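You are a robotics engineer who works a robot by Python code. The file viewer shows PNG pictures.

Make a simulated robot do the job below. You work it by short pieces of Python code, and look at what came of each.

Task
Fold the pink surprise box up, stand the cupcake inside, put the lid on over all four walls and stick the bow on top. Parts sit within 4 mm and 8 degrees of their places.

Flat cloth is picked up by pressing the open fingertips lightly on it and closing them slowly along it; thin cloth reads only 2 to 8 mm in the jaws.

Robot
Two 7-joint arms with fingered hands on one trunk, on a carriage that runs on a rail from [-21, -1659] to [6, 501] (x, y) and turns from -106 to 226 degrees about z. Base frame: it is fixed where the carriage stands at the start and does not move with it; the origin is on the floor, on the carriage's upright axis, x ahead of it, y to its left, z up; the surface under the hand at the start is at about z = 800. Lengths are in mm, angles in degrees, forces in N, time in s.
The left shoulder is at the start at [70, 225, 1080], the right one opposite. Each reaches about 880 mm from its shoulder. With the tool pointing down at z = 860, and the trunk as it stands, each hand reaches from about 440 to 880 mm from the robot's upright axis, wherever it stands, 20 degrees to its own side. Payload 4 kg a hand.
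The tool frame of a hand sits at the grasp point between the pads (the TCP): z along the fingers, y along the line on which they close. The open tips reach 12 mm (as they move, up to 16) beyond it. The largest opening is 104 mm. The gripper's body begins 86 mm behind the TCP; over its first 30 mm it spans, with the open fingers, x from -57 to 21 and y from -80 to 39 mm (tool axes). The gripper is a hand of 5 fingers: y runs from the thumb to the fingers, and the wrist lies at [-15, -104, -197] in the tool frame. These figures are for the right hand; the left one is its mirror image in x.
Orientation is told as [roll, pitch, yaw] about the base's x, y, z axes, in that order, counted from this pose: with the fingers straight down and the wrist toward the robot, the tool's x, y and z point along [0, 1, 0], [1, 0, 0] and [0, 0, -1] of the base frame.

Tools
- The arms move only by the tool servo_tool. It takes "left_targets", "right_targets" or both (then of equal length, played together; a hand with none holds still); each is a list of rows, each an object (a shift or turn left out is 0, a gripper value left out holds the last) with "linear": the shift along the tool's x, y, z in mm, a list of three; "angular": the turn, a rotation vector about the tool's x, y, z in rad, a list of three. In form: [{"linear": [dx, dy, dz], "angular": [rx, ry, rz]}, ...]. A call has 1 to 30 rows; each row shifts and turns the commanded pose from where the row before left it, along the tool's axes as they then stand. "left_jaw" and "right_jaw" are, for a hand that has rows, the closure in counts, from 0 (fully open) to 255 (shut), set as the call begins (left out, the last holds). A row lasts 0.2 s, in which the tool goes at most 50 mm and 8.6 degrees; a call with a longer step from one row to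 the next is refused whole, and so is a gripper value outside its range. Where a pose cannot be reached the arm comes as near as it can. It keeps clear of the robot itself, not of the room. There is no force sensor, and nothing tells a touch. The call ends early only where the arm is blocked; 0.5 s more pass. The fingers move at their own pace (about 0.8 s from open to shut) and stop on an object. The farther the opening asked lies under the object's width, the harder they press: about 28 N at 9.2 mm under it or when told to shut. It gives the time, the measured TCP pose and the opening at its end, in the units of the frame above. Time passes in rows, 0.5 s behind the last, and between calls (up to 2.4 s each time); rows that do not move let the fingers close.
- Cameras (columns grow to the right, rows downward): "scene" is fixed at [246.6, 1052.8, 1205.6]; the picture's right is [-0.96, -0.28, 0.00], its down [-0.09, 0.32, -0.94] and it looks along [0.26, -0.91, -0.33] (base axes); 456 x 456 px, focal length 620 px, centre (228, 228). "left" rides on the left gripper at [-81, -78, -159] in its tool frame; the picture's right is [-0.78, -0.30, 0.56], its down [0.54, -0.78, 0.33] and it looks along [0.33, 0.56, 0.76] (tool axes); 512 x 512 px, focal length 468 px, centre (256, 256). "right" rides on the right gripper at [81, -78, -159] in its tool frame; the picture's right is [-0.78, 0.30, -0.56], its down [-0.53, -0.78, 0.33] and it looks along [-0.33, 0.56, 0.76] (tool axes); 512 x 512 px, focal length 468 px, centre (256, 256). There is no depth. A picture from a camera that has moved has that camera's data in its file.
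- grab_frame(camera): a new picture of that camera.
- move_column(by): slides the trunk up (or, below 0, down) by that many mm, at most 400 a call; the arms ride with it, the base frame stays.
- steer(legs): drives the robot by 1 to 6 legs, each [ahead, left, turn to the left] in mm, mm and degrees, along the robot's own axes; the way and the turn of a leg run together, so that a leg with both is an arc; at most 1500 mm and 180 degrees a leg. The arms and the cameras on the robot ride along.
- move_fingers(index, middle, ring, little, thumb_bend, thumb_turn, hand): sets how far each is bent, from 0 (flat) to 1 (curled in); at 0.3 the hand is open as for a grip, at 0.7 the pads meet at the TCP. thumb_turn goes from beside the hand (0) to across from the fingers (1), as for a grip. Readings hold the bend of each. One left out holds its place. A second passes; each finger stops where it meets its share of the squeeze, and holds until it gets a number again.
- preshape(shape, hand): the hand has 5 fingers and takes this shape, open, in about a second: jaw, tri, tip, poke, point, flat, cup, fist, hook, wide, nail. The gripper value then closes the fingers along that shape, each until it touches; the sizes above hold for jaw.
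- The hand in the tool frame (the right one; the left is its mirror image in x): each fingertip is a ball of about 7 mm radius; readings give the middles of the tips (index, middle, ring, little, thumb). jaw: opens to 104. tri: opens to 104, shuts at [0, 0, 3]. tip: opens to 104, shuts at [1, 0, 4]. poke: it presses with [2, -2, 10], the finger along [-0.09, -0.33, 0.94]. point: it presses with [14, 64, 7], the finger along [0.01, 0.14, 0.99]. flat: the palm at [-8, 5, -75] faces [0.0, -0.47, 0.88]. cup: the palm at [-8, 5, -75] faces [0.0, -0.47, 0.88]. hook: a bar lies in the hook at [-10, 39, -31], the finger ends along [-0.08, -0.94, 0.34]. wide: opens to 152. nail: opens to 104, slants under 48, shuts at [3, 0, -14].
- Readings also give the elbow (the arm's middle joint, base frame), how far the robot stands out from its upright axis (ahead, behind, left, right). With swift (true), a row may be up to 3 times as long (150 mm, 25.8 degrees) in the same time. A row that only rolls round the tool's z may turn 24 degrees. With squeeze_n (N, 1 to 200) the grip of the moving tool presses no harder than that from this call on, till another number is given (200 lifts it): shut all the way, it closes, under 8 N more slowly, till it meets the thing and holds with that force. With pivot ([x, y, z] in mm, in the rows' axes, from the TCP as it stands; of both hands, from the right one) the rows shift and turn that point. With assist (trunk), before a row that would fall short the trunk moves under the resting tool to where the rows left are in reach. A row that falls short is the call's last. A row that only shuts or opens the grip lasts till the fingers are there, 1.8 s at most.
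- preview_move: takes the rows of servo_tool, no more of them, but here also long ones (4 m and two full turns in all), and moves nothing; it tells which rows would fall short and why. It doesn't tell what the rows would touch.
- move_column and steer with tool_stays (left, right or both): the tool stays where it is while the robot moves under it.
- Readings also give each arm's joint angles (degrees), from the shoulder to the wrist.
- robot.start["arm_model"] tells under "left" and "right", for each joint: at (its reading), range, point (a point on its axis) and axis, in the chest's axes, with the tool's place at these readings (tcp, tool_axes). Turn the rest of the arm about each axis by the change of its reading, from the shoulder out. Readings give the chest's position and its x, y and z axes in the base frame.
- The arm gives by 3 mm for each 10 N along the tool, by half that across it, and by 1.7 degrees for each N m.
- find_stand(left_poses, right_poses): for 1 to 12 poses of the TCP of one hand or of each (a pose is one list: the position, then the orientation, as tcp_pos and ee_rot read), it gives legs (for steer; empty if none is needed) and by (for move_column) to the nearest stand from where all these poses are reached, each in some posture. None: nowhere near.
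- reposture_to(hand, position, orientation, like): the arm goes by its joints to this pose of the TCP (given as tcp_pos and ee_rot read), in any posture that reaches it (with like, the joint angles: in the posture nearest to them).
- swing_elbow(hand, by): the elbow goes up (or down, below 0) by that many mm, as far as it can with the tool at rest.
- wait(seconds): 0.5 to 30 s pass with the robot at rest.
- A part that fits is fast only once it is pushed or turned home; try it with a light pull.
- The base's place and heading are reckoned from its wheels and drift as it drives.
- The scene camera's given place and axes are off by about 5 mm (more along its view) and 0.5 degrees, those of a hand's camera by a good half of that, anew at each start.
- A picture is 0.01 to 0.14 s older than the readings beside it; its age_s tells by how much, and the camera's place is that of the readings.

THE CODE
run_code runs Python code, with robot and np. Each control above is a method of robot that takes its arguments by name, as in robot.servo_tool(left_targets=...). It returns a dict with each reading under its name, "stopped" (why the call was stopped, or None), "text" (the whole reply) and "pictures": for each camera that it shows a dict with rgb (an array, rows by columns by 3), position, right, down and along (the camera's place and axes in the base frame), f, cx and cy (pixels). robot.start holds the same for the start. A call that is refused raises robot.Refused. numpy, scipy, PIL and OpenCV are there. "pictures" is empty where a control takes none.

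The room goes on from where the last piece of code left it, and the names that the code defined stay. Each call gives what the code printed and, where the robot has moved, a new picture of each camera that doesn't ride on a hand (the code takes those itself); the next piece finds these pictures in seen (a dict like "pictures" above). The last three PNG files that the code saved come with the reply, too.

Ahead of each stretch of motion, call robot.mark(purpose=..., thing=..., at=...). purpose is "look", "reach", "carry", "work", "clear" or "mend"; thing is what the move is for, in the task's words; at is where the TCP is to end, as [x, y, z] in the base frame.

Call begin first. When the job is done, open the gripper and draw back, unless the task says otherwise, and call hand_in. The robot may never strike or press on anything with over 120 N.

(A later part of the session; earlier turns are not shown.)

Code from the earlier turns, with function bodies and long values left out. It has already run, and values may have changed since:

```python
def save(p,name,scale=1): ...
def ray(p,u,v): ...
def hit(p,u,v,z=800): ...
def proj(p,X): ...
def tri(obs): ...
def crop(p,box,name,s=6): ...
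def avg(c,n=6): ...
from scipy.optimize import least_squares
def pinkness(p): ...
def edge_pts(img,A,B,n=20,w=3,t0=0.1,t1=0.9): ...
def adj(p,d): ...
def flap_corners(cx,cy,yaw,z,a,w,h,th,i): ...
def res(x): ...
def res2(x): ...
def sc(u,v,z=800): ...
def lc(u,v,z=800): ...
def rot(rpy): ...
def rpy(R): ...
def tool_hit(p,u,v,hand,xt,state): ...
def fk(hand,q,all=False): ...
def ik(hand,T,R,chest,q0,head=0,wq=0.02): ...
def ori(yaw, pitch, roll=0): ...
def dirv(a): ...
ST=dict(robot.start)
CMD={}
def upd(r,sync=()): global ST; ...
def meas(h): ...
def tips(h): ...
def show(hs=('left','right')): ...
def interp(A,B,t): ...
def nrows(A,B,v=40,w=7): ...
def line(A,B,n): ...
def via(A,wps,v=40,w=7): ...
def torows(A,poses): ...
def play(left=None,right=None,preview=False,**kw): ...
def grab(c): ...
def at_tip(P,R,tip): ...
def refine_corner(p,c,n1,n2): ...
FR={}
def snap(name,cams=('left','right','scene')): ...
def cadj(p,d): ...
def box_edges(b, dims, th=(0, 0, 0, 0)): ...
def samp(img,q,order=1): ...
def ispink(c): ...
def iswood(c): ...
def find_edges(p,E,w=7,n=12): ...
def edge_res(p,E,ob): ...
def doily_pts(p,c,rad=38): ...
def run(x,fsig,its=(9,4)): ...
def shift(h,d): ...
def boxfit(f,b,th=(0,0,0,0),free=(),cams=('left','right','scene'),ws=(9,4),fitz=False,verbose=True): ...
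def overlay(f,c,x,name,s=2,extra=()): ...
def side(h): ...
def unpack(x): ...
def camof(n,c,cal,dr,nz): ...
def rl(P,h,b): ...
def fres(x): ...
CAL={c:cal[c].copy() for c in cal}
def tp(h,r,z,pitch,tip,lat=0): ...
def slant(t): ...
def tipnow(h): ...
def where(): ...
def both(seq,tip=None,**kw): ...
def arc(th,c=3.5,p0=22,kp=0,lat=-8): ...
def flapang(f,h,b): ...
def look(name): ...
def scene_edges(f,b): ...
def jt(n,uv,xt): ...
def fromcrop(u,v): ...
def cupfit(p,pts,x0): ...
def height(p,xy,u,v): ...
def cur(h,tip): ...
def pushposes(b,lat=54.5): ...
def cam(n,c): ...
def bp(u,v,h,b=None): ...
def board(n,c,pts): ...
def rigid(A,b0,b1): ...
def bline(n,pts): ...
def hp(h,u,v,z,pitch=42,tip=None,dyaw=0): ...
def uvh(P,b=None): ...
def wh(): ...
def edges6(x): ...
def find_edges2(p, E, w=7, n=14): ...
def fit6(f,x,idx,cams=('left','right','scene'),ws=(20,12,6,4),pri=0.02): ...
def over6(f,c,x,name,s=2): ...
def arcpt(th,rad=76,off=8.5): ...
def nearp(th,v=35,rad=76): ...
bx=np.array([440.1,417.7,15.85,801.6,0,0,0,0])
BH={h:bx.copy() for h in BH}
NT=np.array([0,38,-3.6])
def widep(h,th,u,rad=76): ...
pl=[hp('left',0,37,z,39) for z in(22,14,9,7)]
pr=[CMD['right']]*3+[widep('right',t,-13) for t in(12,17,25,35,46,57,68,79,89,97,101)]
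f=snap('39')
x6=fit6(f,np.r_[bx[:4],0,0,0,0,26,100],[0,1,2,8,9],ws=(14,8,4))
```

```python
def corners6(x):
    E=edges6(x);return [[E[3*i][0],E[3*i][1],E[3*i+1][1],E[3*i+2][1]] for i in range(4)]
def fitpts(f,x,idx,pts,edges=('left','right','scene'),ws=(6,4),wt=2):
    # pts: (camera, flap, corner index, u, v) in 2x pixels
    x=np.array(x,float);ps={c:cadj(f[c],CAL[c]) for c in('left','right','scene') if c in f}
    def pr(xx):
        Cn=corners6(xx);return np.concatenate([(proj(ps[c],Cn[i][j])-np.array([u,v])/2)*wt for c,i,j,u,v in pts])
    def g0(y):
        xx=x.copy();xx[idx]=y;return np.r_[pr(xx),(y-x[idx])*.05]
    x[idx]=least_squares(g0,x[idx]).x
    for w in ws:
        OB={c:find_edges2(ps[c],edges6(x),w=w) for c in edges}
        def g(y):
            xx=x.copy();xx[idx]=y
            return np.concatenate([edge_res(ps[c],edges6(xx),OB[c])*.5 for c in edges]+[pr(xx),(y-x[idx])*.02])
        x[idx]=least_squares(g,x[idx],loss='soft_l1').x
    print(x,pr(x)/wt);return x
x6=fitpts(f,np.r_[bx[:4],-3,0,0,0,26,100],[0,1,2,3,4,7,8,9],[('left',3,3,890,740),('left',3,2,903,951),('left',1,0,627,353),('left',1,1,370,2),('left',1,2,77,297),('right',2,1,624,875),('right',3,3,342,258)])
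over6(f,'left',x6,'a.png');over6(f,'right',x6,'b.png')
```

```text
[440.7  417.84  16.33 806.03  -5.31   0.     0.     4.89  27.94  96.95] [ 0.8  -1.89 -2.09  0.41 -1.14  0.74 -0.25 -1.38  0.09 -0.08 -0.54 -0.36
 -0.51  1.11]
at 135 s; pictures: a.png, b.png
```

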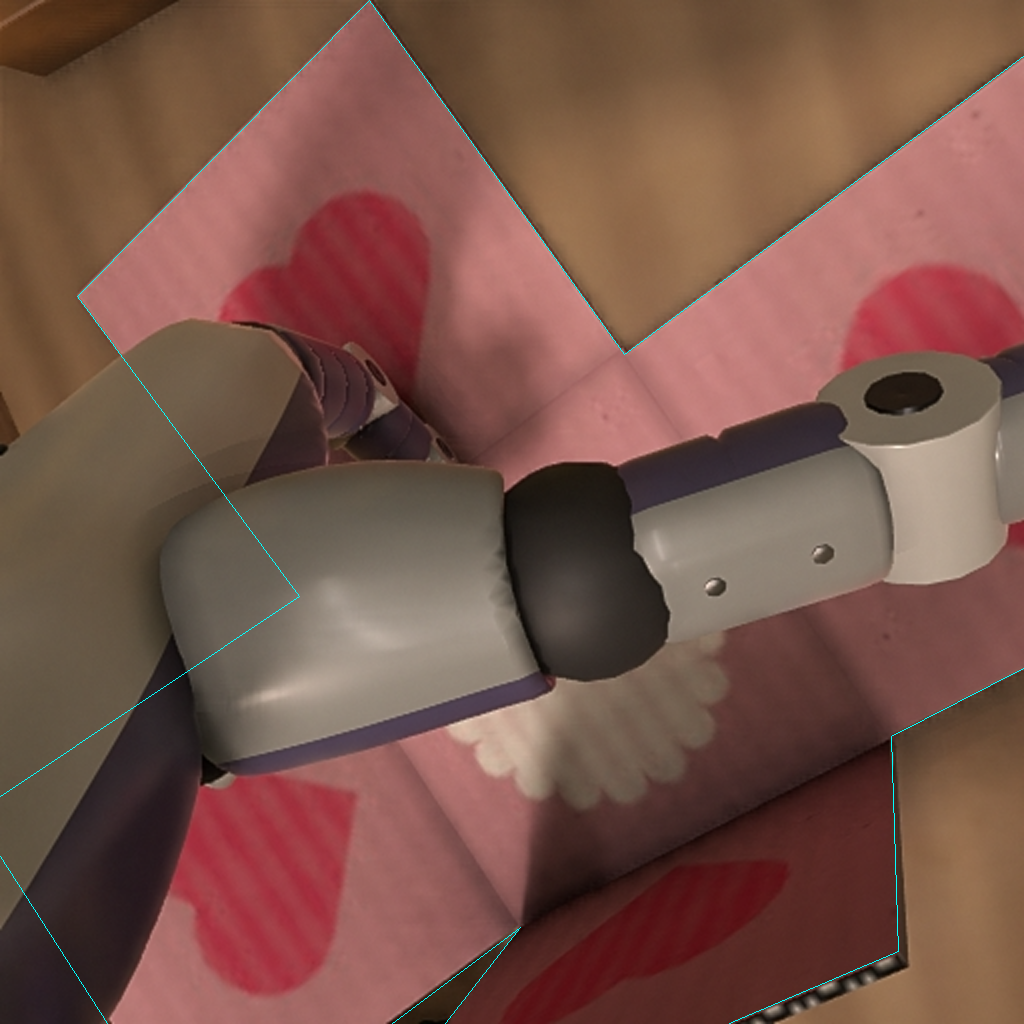

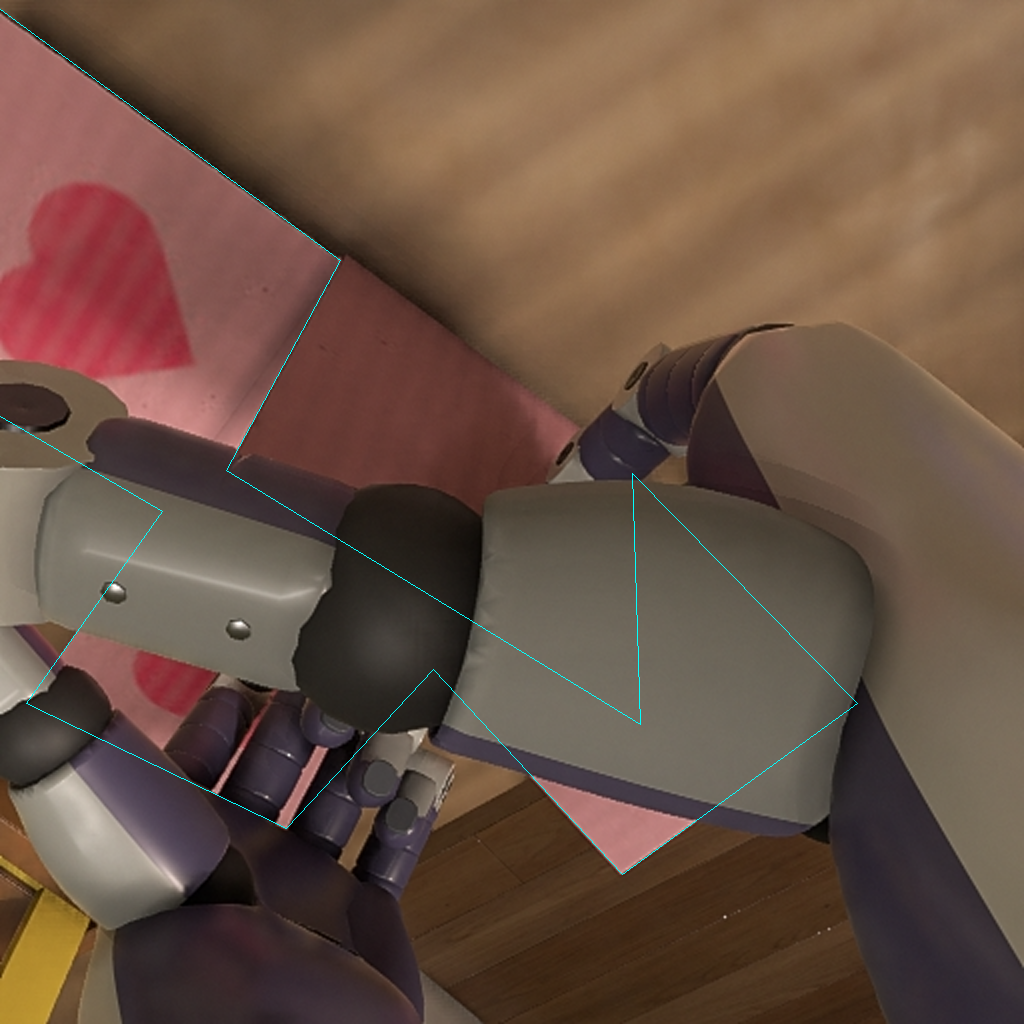

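```python
pr=[widep('right',t,-13) for t in(96,88,80,72)]
pr=[hp('right',-13,v,z,58) for v,z in((-50,77),(-60,76),(-72,74),(-84,71),(-92,69))]
play(right=pr);wh()
f=snap('40');save(f['left'],'a.png',2);save(f['right'],'b.png',2)
```

```text
left index [ 0.36 38.28  9.  ] thumb [104.61  14.76  98.5 ] err [ 0.6  2.2 -0.3] tool [ 0.4 35.8 -4.8]
right index [-13.5  -91.88  71.01] thumb [ 88.84 -99.37 166.46] err [-0.3 -0.2  2.2] tool [ 0.  38.  -3.2]
at 137 s; pictures: scene, a.png, b.png
```

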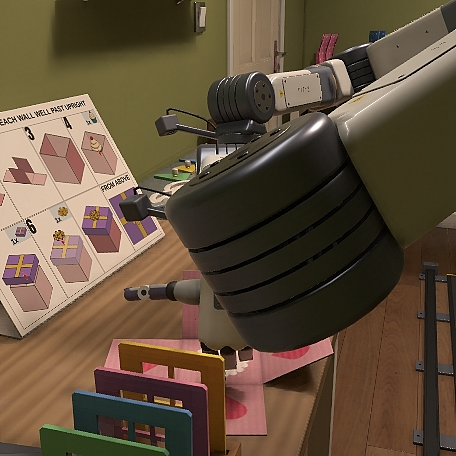

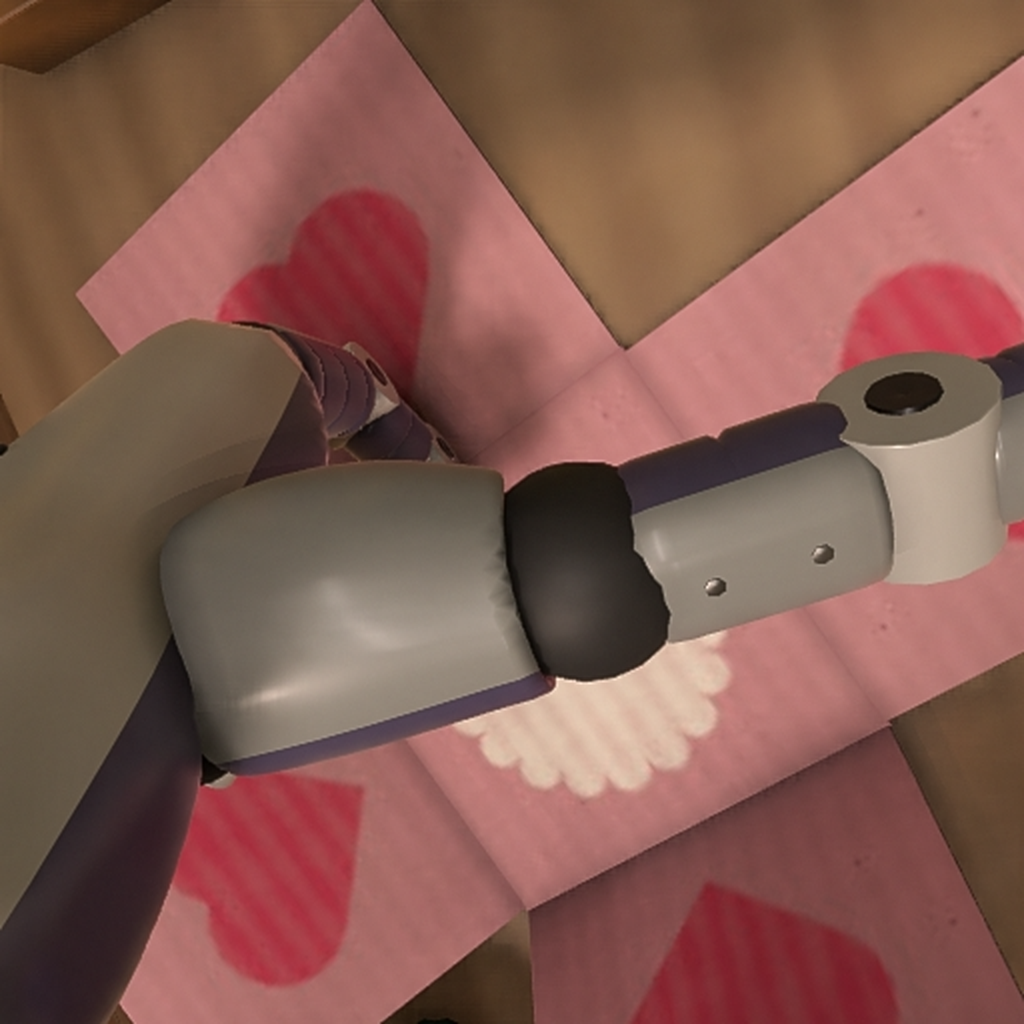

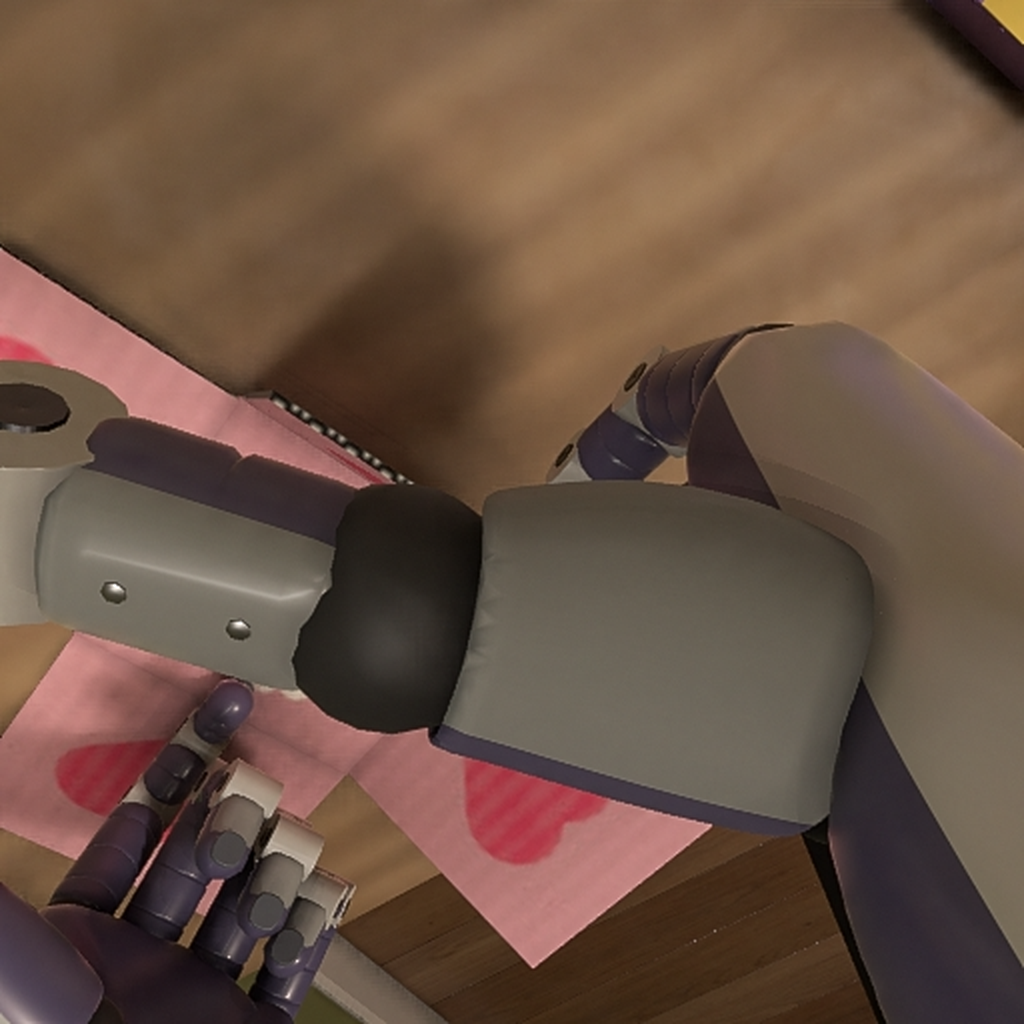

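```python
x6=fitpts(f,np.r_[440.7,417.8,16.3,801.6,0,0,0,0,27,68],[0,1,2,3,4,7,8,9],[('left',3,3,889,724),('left',3,0,528,910),('right',3,2,271,399),('left',1,0,626,349),('left',1,2,76,293),('right',2,1,534,966)])
over6(f,'left',x6,'a.png');over6(f,'right',x6,'b.png')
bx=np.r_[x6[:3],801.6,0,0,0,0]
P_=uvh(tips('right')[0]);t=np.radians(x6[9]);print(P_,'gap of ball centre to inner face',(-P_[1]-50)*np.sin(t)-(P_[2]-1.6)*np.cos(t))
```

```text
[440.72 417.67  16.15 802.46  -1.81   0.     0.     1.86  27.22  60.82] [-0.69 -0.5  -0.97 -0.1  -0.26 -0.46 -0.58  1.78 -0.27  0.39  0.16  1.01]
[-14.57 -91.61  71.01] gap of ball centre to inner face 2.485602781665456
at 137 s; pictures: a.png, b.png
```

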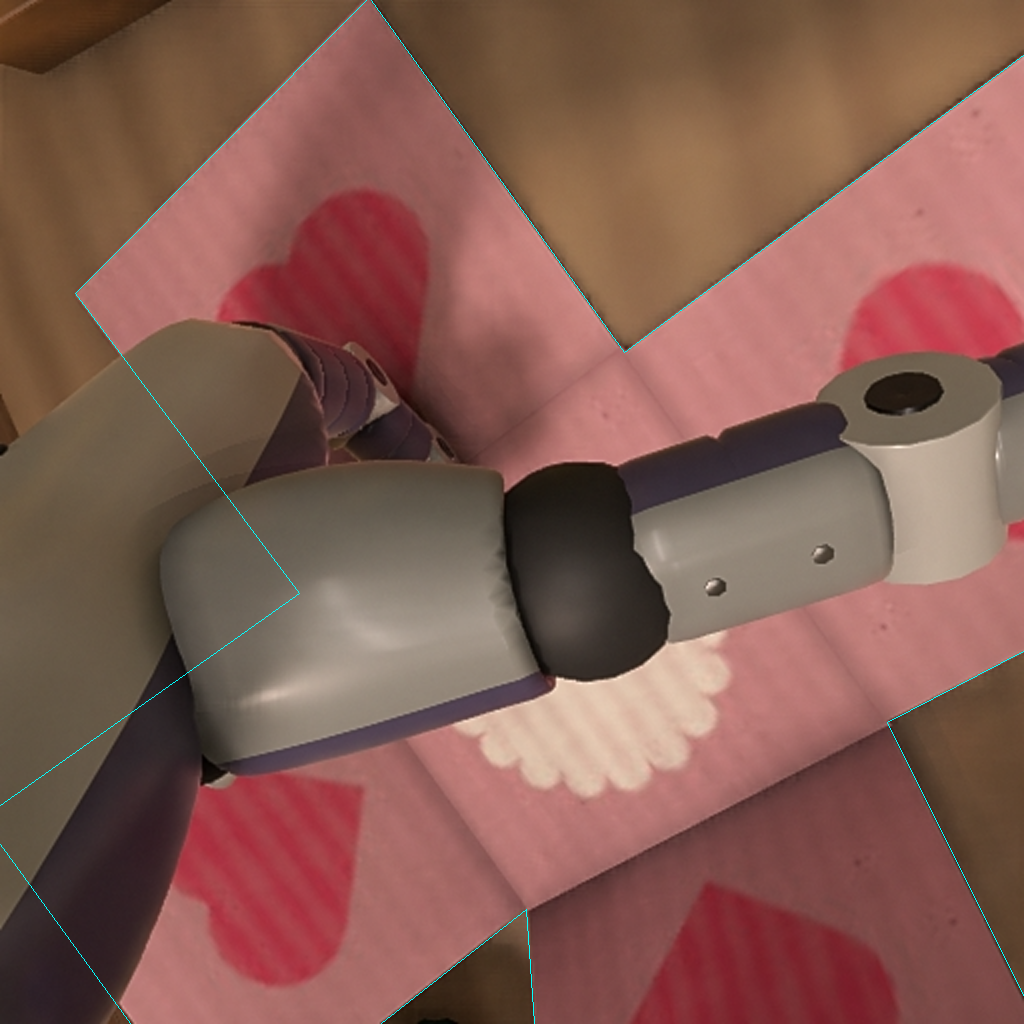

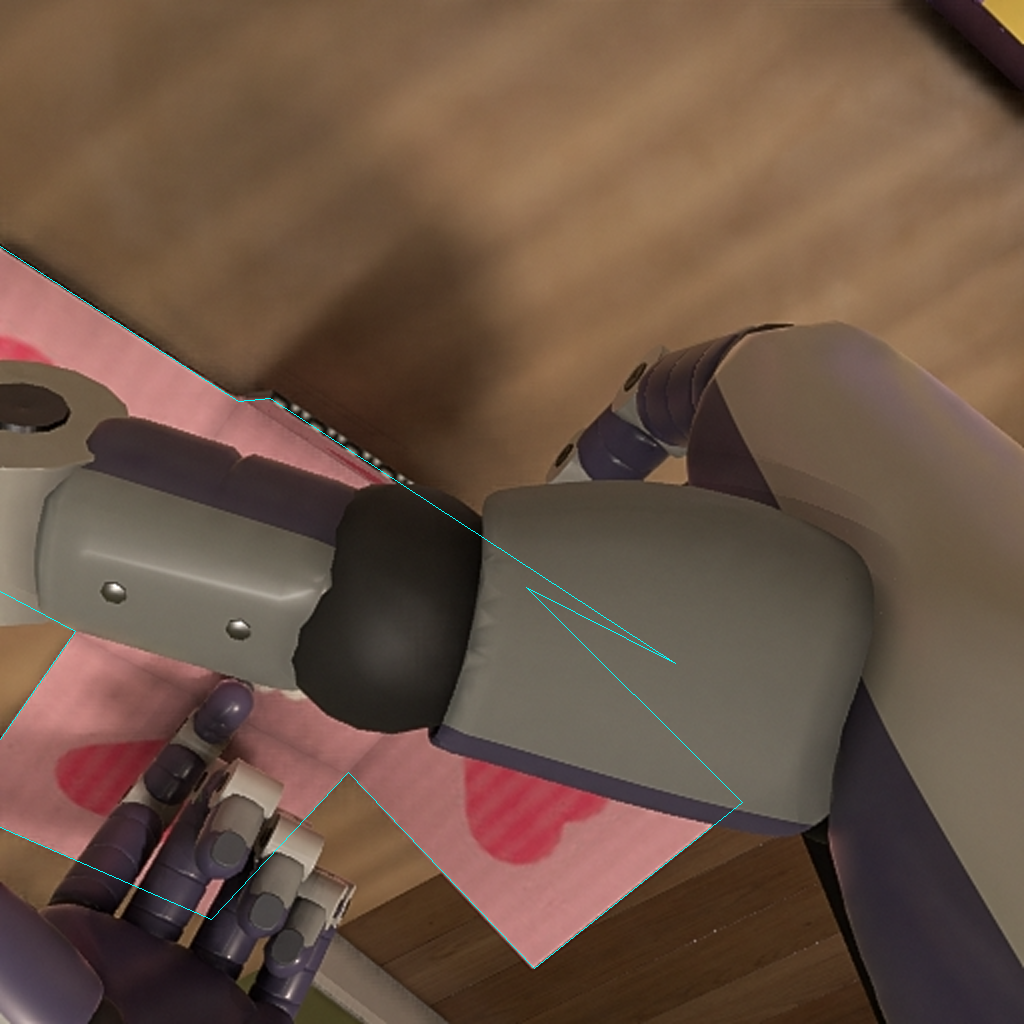

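```python
robot.mark(purpose='work',thing='right wall of the pink box, bend it well past upright',at=[float(x) for x in widep('right',124,-14,78)[0]])
pl=[hp('left',0,36,13,39),hp('left',0,30,13,39),hp('left',0,28,9,39),hp('left',0,28,6.5,39)]
pr=[CMD['right']]*4+[hp('right',-14,-arcpt(t,rr,8.6)[0],arcpt(t,rr,8.6)[1],58) for t,rr in((70,79.5),(80,79),(91,78),(102,78),(112,78),(119,78),(123,78))]
play(left=pl,right=pr);wh()
f=snap('41');save(f['left'],'a.png',2);save(f['right'],'b.png',2)
```

```text
left index [-1.5  30.99  9.3 ] thumb [102.58   8.37  99.22] err [-1.1  3.9  0.5] tool [ 0.4 35.8 -4.8]
right index [-14.47 -15.32  72.49] thumb [ 88.05 -22.53 167.77] err [-0.2 -0.8  1. ] tool [ 0.  38.  -3.2]
at 139 s; pictures: scene, a.png, b.png
```

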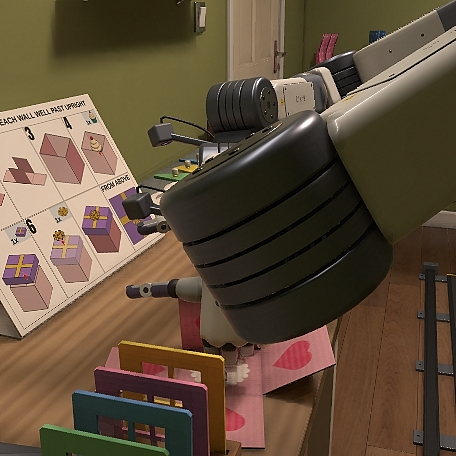

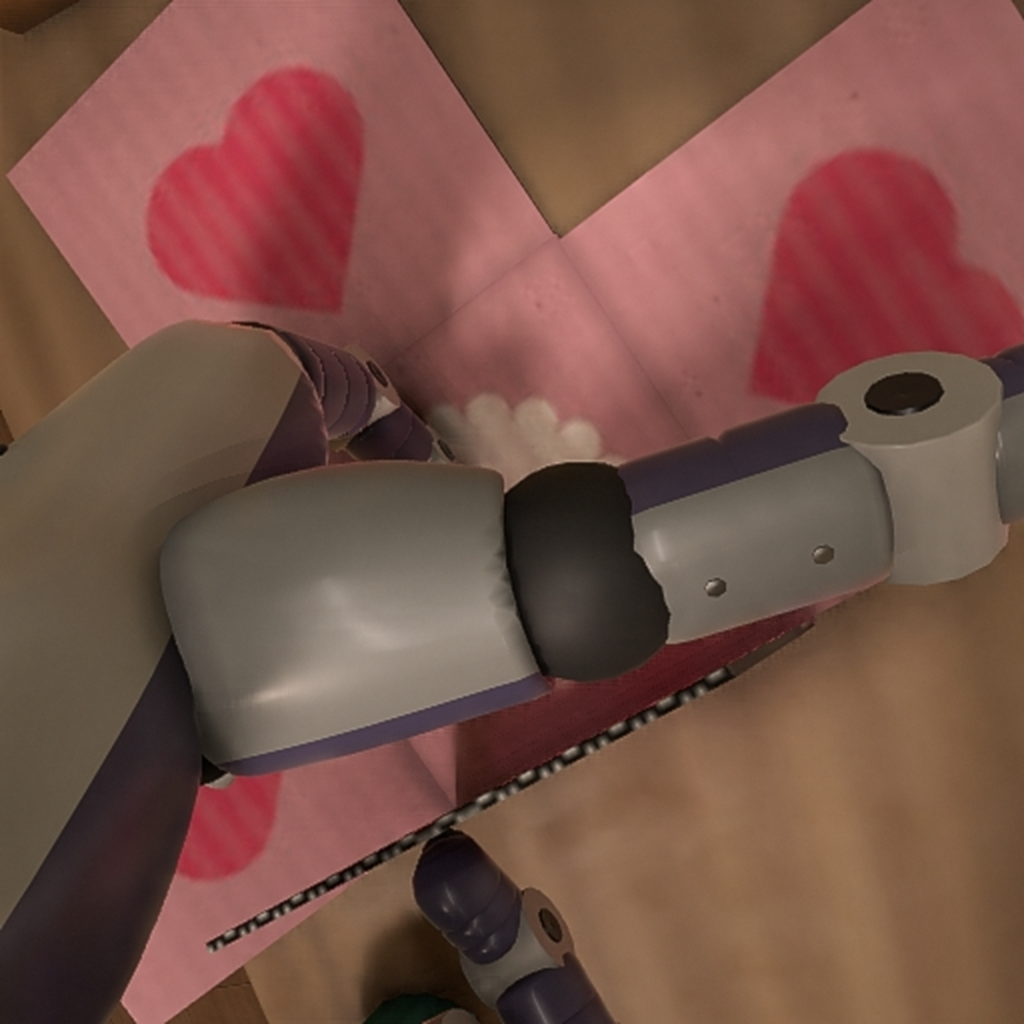

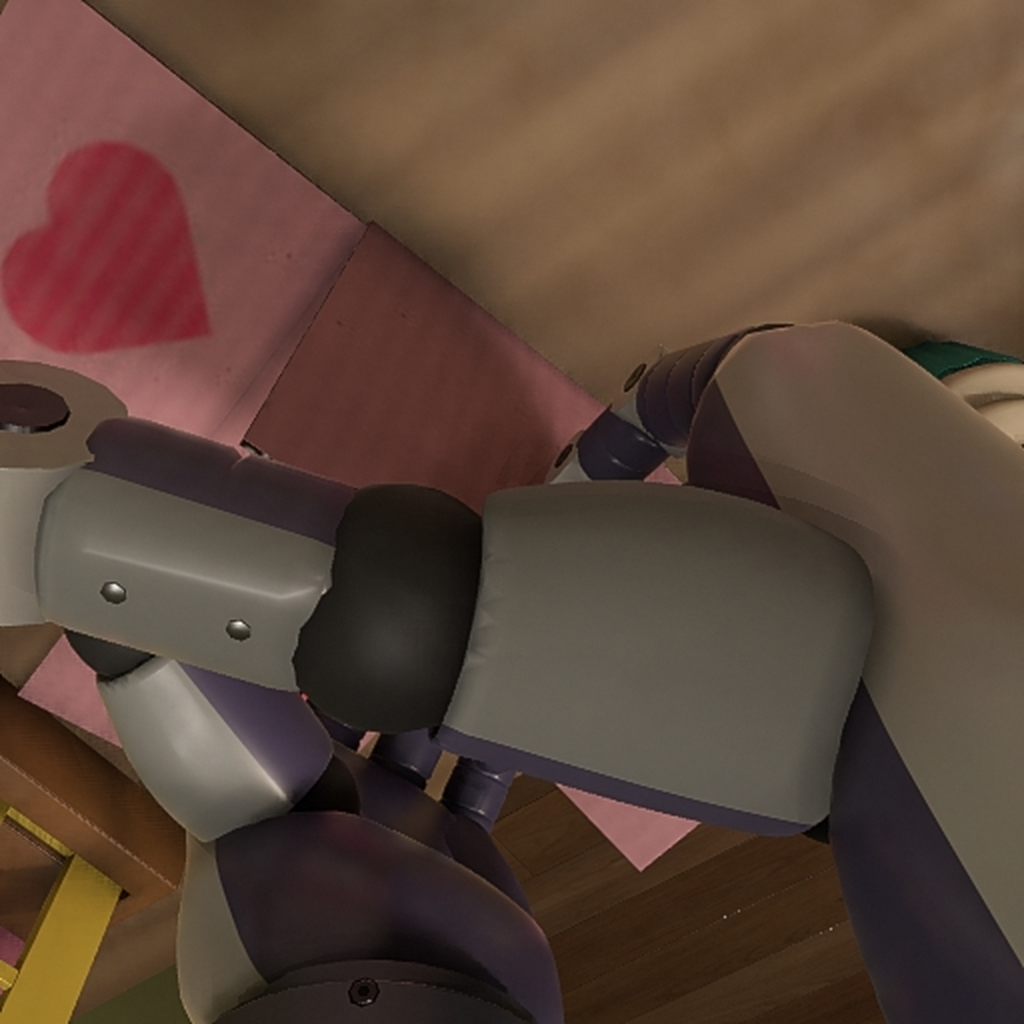

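```python
x0=np.array(x6);x0[9]=110;x0[0]-=4;x0[1]+=15
x41=fitpts(FR['41'],x0,[0,1,2,8,9],[('left',1,0,559,237),('left',1,2,7,176),('left',3,2,724,668),('left',3,1,206,944),('left',3,3,811,620),('right',3,3,369,224),('right',3,2,243,444),('right',2,1,640,871)])
over6(FR['41'],'left',x41,'a.png');over6(FR['41'],'right',x41,'b.png');over6(FR['41'],'scene',x41,'c.png')
wh()
```

```text
[434.82 436.83  14.82 802.46  -1.81   0.     0.     1.86  27.32 107.12] [ -0.35   1.52   0.73   0.02  -1.37   0.38 -13.21   7.22   0.59   1.72
  -3.18   0.94  -9.28   8.15  -1.3   -0.25]
left index [-1.5  30.99  9.3 ] thumb [102.58   8.37  99.22] err [-1.1  3.9  0.5] tool [ 0.4 35.8 -4.8]
right index [-14.47 -15.32  72.49] thumb [ 88.05 -22.53 167.77] err [-0.2 -0.8  1. ] tool [ 0.  38.  -3.2]
at 139 s; pictures: a.png, b.png, c.png
```

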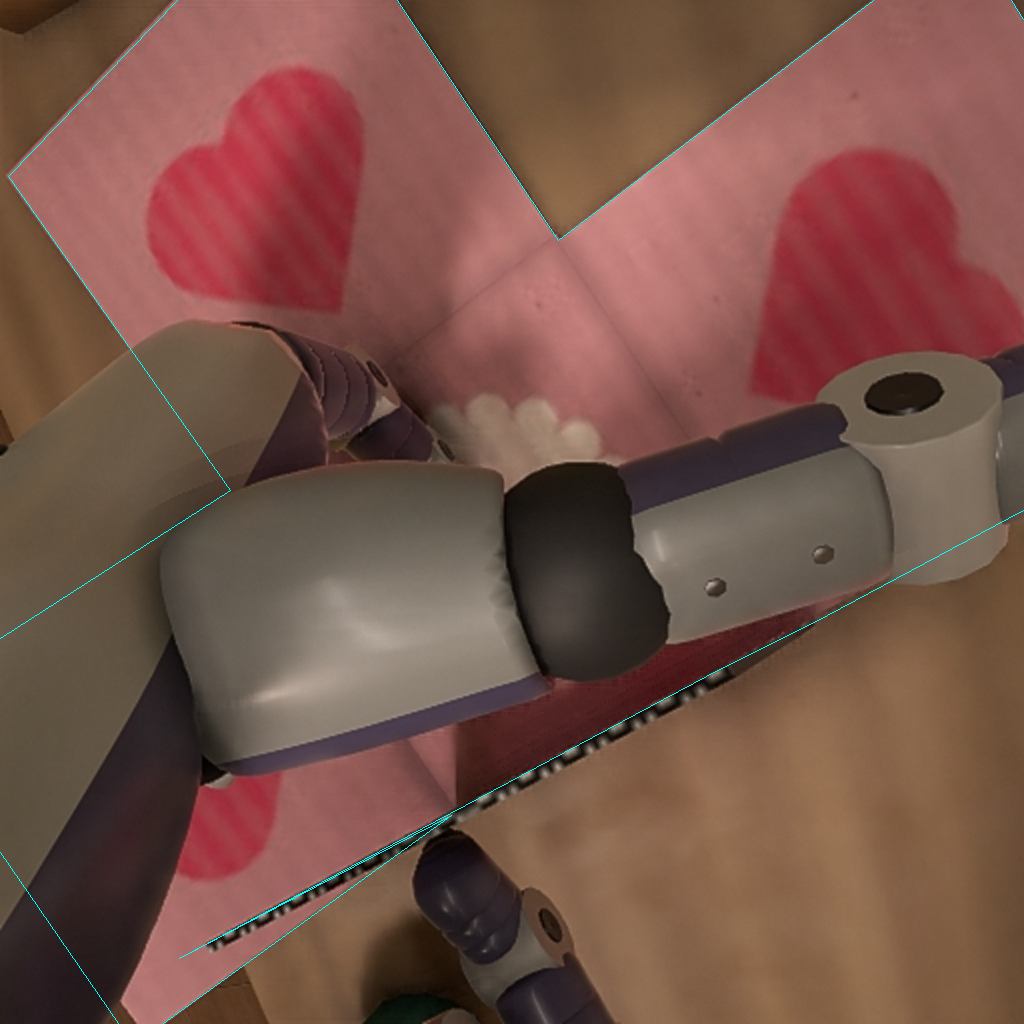

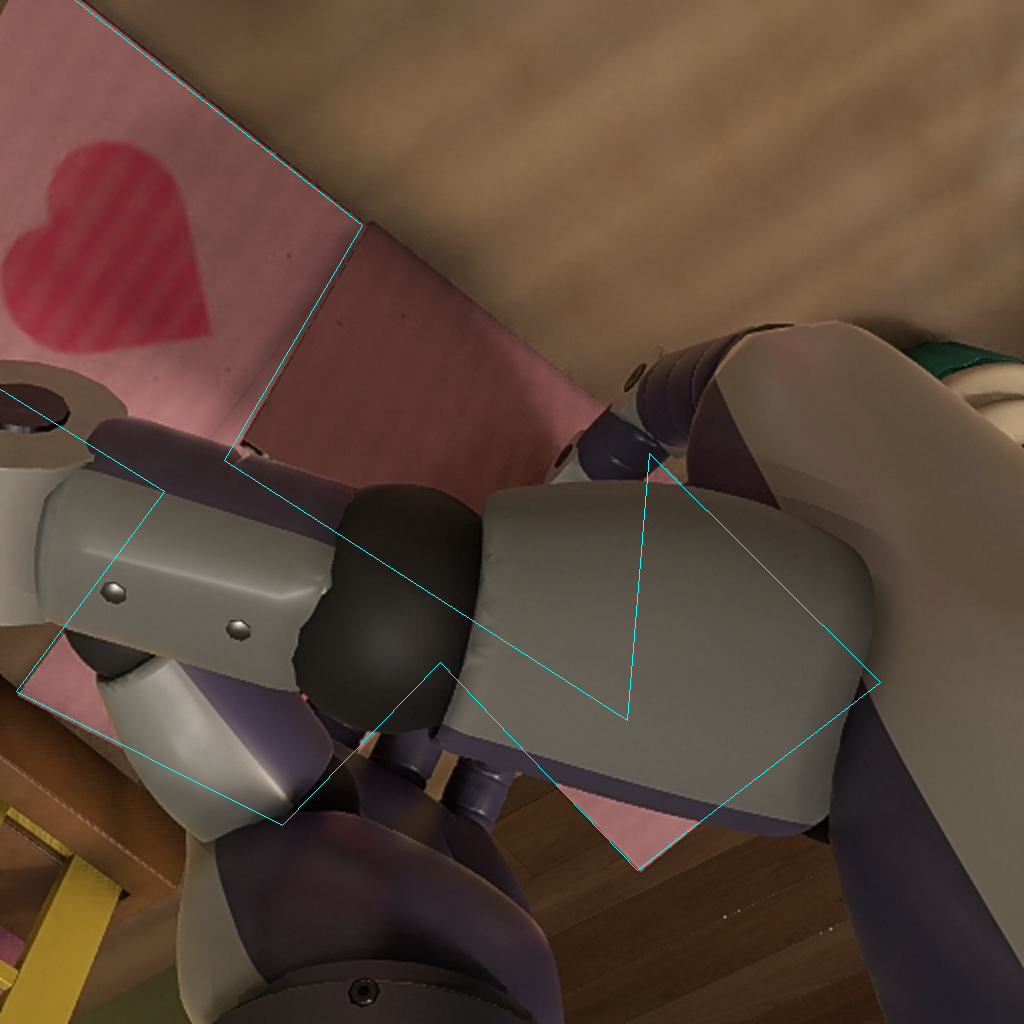

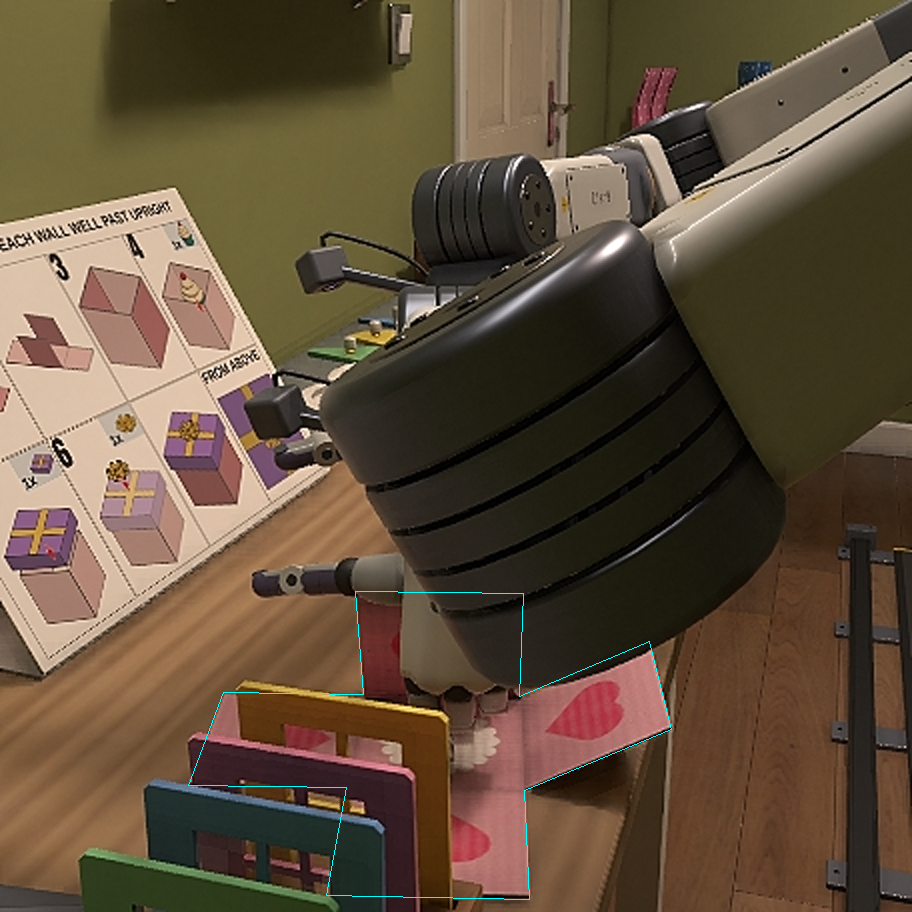

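```python
b41=np.array([x41[0],x41[1],x41[2]])
L,R,S=cam('41','left'),cam('41','right'),cam('41','scene')
X,e=tri([(L,724/2,668/2),(R,243/2,444/2)]);print(uvh(X,b41),e)
X,e=tri([(L,724/2,668/2),(R,243/2,444/2),(S,356/2,594/2)]);print(uvh(X,b41),e)
for n in ['38','39','40','41']:
    if n in FR:
        st=FR[n]['st'];print(n,st['time_s'],st['left_tcp_pos'],st['left_ee_rot'],st['left_fingertips'][0],st['left_bend'],'|',st['right_tcp_pos'],st['right_ee_rot'],st['right_fingertips'][0])
print(ST['left_fingertips']);print(CMD['left'][0],rpy(CMD['left'][1]))
for h in('left','right'):print(h,uvh(tips(h)[0],b41))
crop(FR['41']['right'],(90,90,220,250),'a.png',6);crop(FR['41']['left'],(300,270,460,380),'b.png',6);crop(FR['41']['right'],(0,300,130,470),'c.png',6)
```

```text
[ 48.77 -20.87  84.83] [array([-0.6,  0.2]), array([-0.3, -0.3])]
[ 49.36 -21.17  87.2 ] [array([1.8, 3.8]), array([-2.5,  0.9]), array([0.4, 0.6])]
38 131.8 [440.6, 427.1, 849.7] [0.4, 39.0, 105.7] [0.1, 38.7, -4.1] [0.5, 0.93, 0.95, 0.96, 0.33, 0.15] | [453.7, 322.6, 829.1] [-0.4, 39.1, -76.6] [0.0, 38.0, -3.2]
39 135.0 [438.6, 425.5, 828.1] [0.2, 38.8, 105.6] [0.4, 35.8, -4.8] [0.51, 0.93, 0.95, 0.96, 0.33, 0.15] | [434.2, 395.9, 909.0] [-0.4, 57.7, -74.6] [0.0, 38.0, -3.2]
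40 136.5 [438.6, 425.0, 827.8] [0.3, 39.0, 105.5] [0.4, 35.8, -4.8] [0.51, 0.93, 0.95, 0.96, 0.33, 0.15] | [446.1, 347.7, 901.5] [-0.4, 57.9, -74.6] [0.0, 38.0, -3.2]
41 139.1 [439.6, 417.5, 828.1] [0.0, 39.0, 106.1] [0.4, 35.8, -4.8] [0.52, 0.93, 0.95, 0.96, 0.33, 0.15] | [424.9, 421.1, 902.9] [-0.6, 57.7, -74.5] [0.0, 38.0, -3.2]
[[0.4, 35.8, -4.8], [9.3, -4.1, -47.3], [24.6, -7.2, -55.5], [37.0, -8.4, -61.8], [-103.7, -38.3, -60.5]]
[441.78 414.03 827.62] [ -0.    39.   106.15]
left [-1.42 10.92  9.3 ]
right [-13.31 -35.67  72.49]
at 139 s; pictures: a.png, b.png, c.png
```

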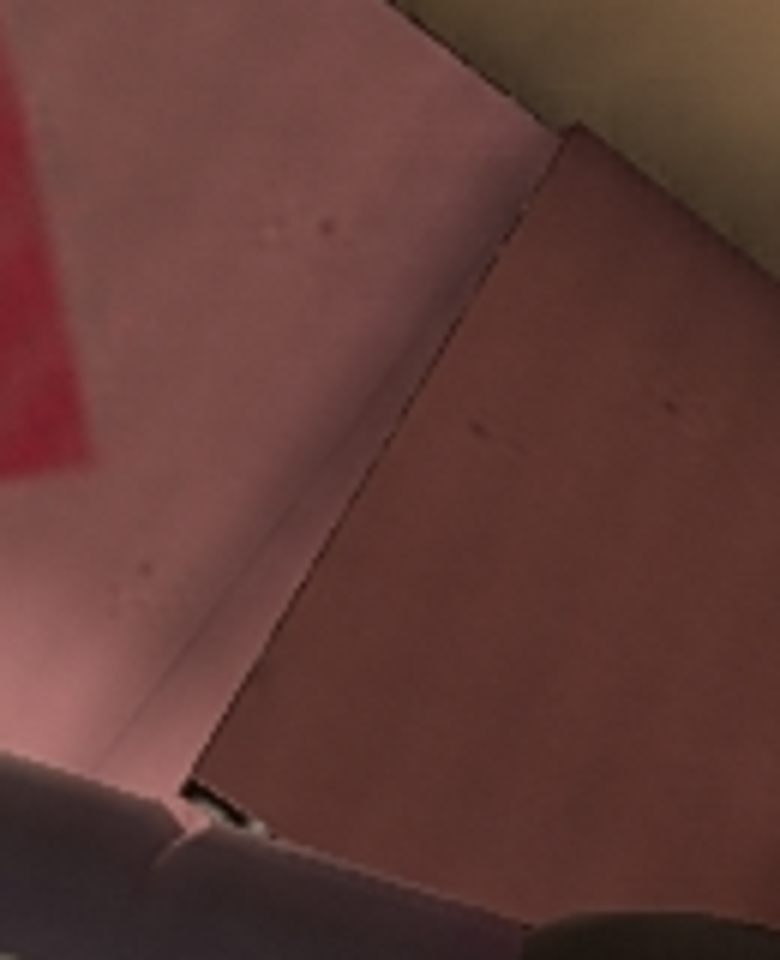

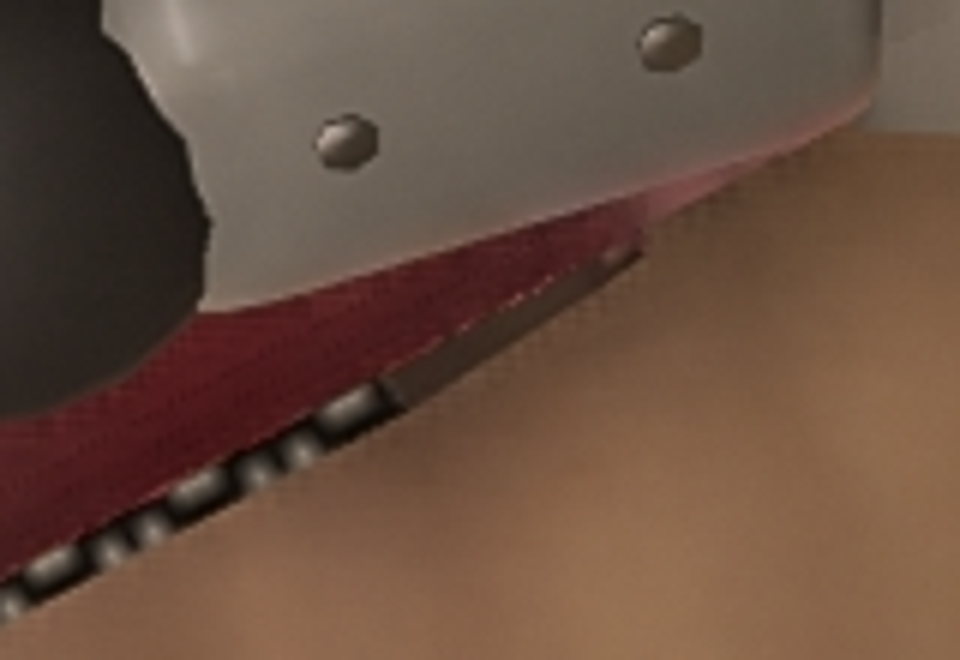

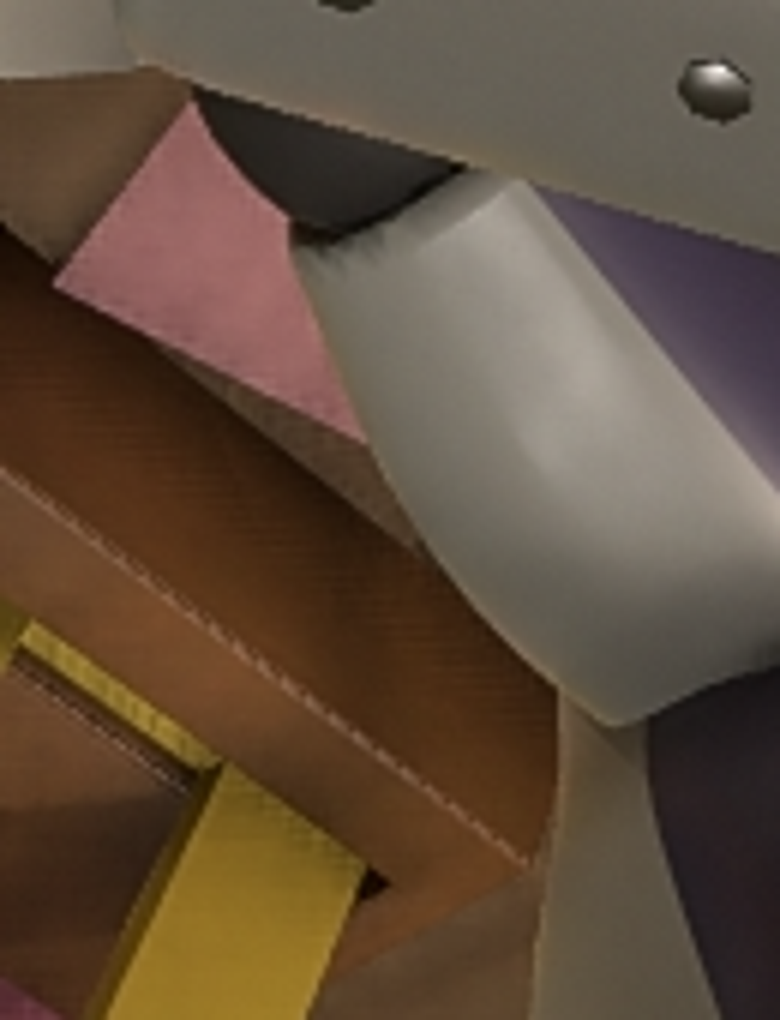

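```python
bx=np.array([x41[0],x41[1],x41[2],801.6,0,0,0,0])
cl=uvh(CMD['left'][0]+CMD['left'][1]@np.array(NT));cr=uvh(CMD['right'][0]+CMD['right'][1]@np.array(NT));print(cl,cr)
Lp=line(CMD['left'],hp('left',cl[0],cl[1]+1,3.8,47,dyaw=1.3),3)
Rp=[CMD['right']]*3
for th in (112,116,120,123,125):
    r,z=arcpt(th,73,8.9);Rp.append(hp('right',cr[0]+3*(th-108)/17,-r,z,58,dyaw=1.3))
robot.mark(purpose='work',thing='right wall of the box',at=[float(v) for v in Rp[-1][0]])
r=play(left=Lp,right=Rp)
wh();f=snap('42')
over6(f,'left',np.r_[x41[:9],125],'a.png');over6(f,'right',np.r_[x41[:9],125],'b.png')
```

```text
[0.15 7.97 6.5 ] [-12.85 -35.08  71.6 ]
left index [-0.39 11.    9.3 ] thumb [103.11   2.7  101.41] err [-0.8  2.5  2.6] tool [-0.2 35.6 -4.9]
right index [ -9.89 -14.08  67.55] thumb [ 92.67 -19.23 162.91] err [0.2 1.1 1.3] tool [ 0.  38.  -3.2]
at 141 s; pictures: scene, a.png, b.png
```

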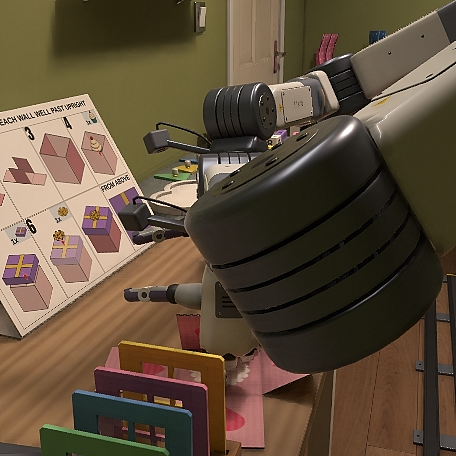

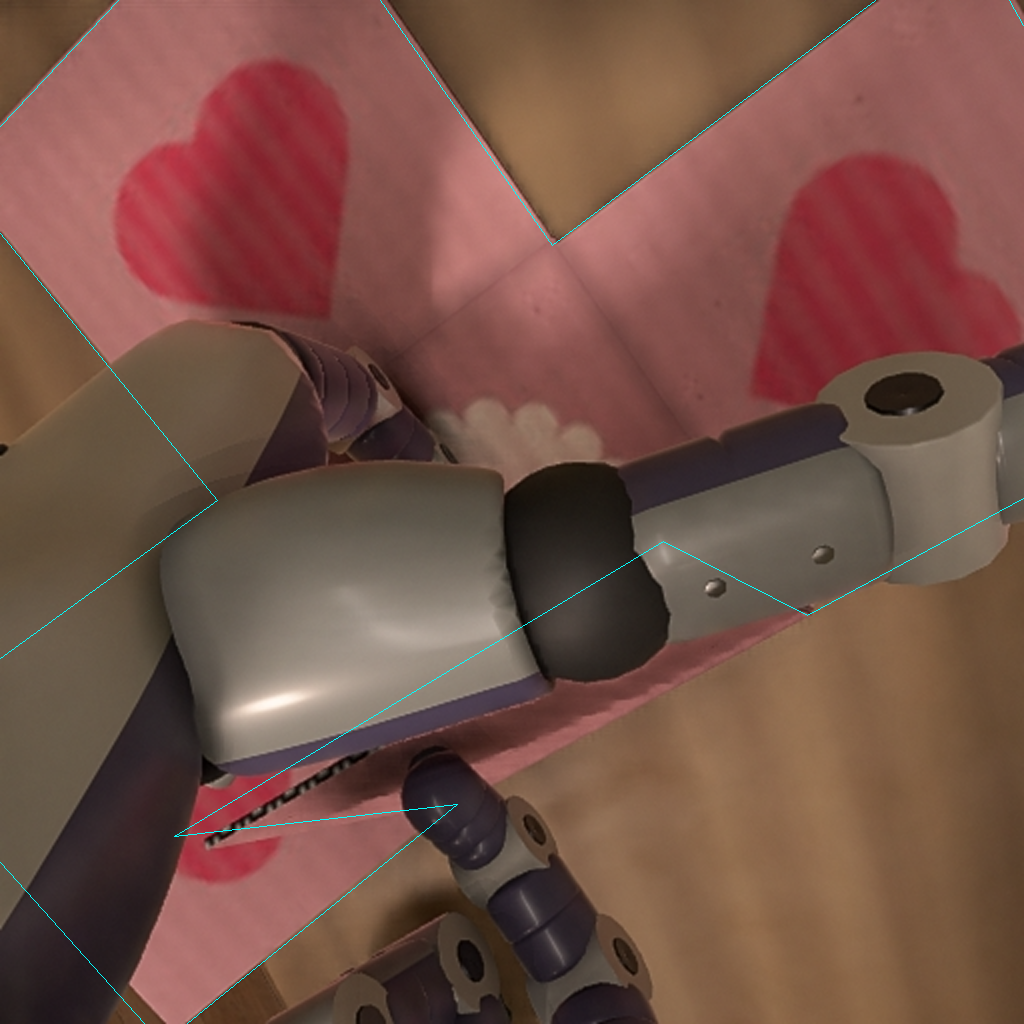

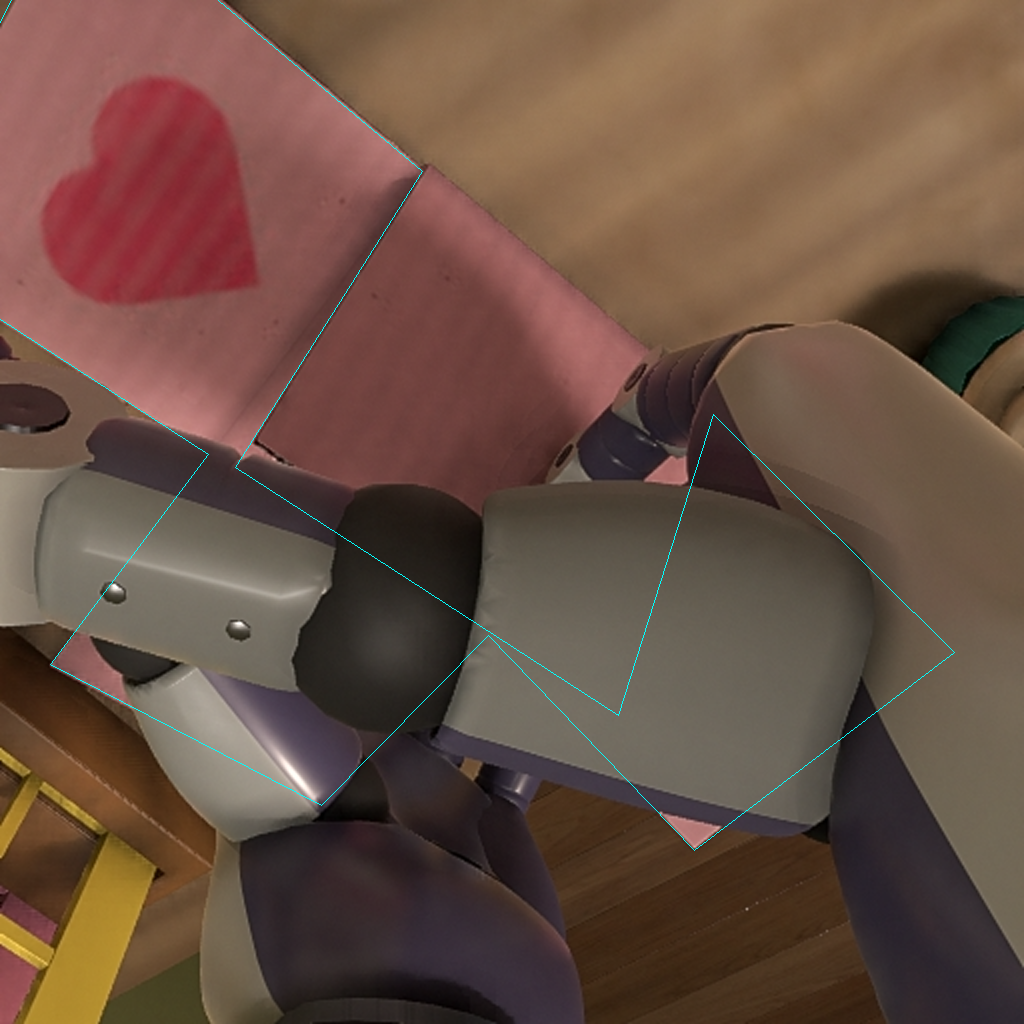

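```python
def onplane(p,u2,v2,axis,val,b=None):
    o,d=ray(p,u2/2,v2/2);o1=uvh(o,b);d1=uvh(o+d,b)-o1
    return o1+d1*(val-o1[axis])/d1[axis]
crop(f['left'],(80,380,200,450),'a.png',8);crop(f['right'],(100,60,240,250),'b.png',5)
for n,pl,pr,pb in(('41',(206,944),(243,444),(373,221)),('42',(206,843),(255,440),(429,166))):
    L,R=cam(n,'left'),cam(n,'right')
    A=onplane(L,*pl,0,-50);B=onplane(R,*pr,0,50);C=onplane(R,*pb,0,50)
    print(n,A,B,C,uvh(hit(R,pb[0]/2,pb[1]/2,801.5)))
    for P in(A,B):print('  ',np.hypot(P[1]+50,P[2]-1),90+np.degrees(np.arctan2(P[1]+50,P[2]-1)))
```

```text
41 [-50.   -20.77  84.79] [ 50.   -28.27  99.45] [ 50.   -55.56  24.67] [ 48.55 -50.63   1.5 ]
   88.7430086004067 109.22832499701839
   100.81772485762123 102.44800661036832
42 [-50.     0.83  73.  ] [50.    0.45 74.23] [ 50.   -51.1    9.31] [ 49.43 -50.04   1.5 ]
   88.13092173205852 125.22173359508938
   88.9249777362875 124.56639487552654
at 141 s; pictures: a.png, b.png
```

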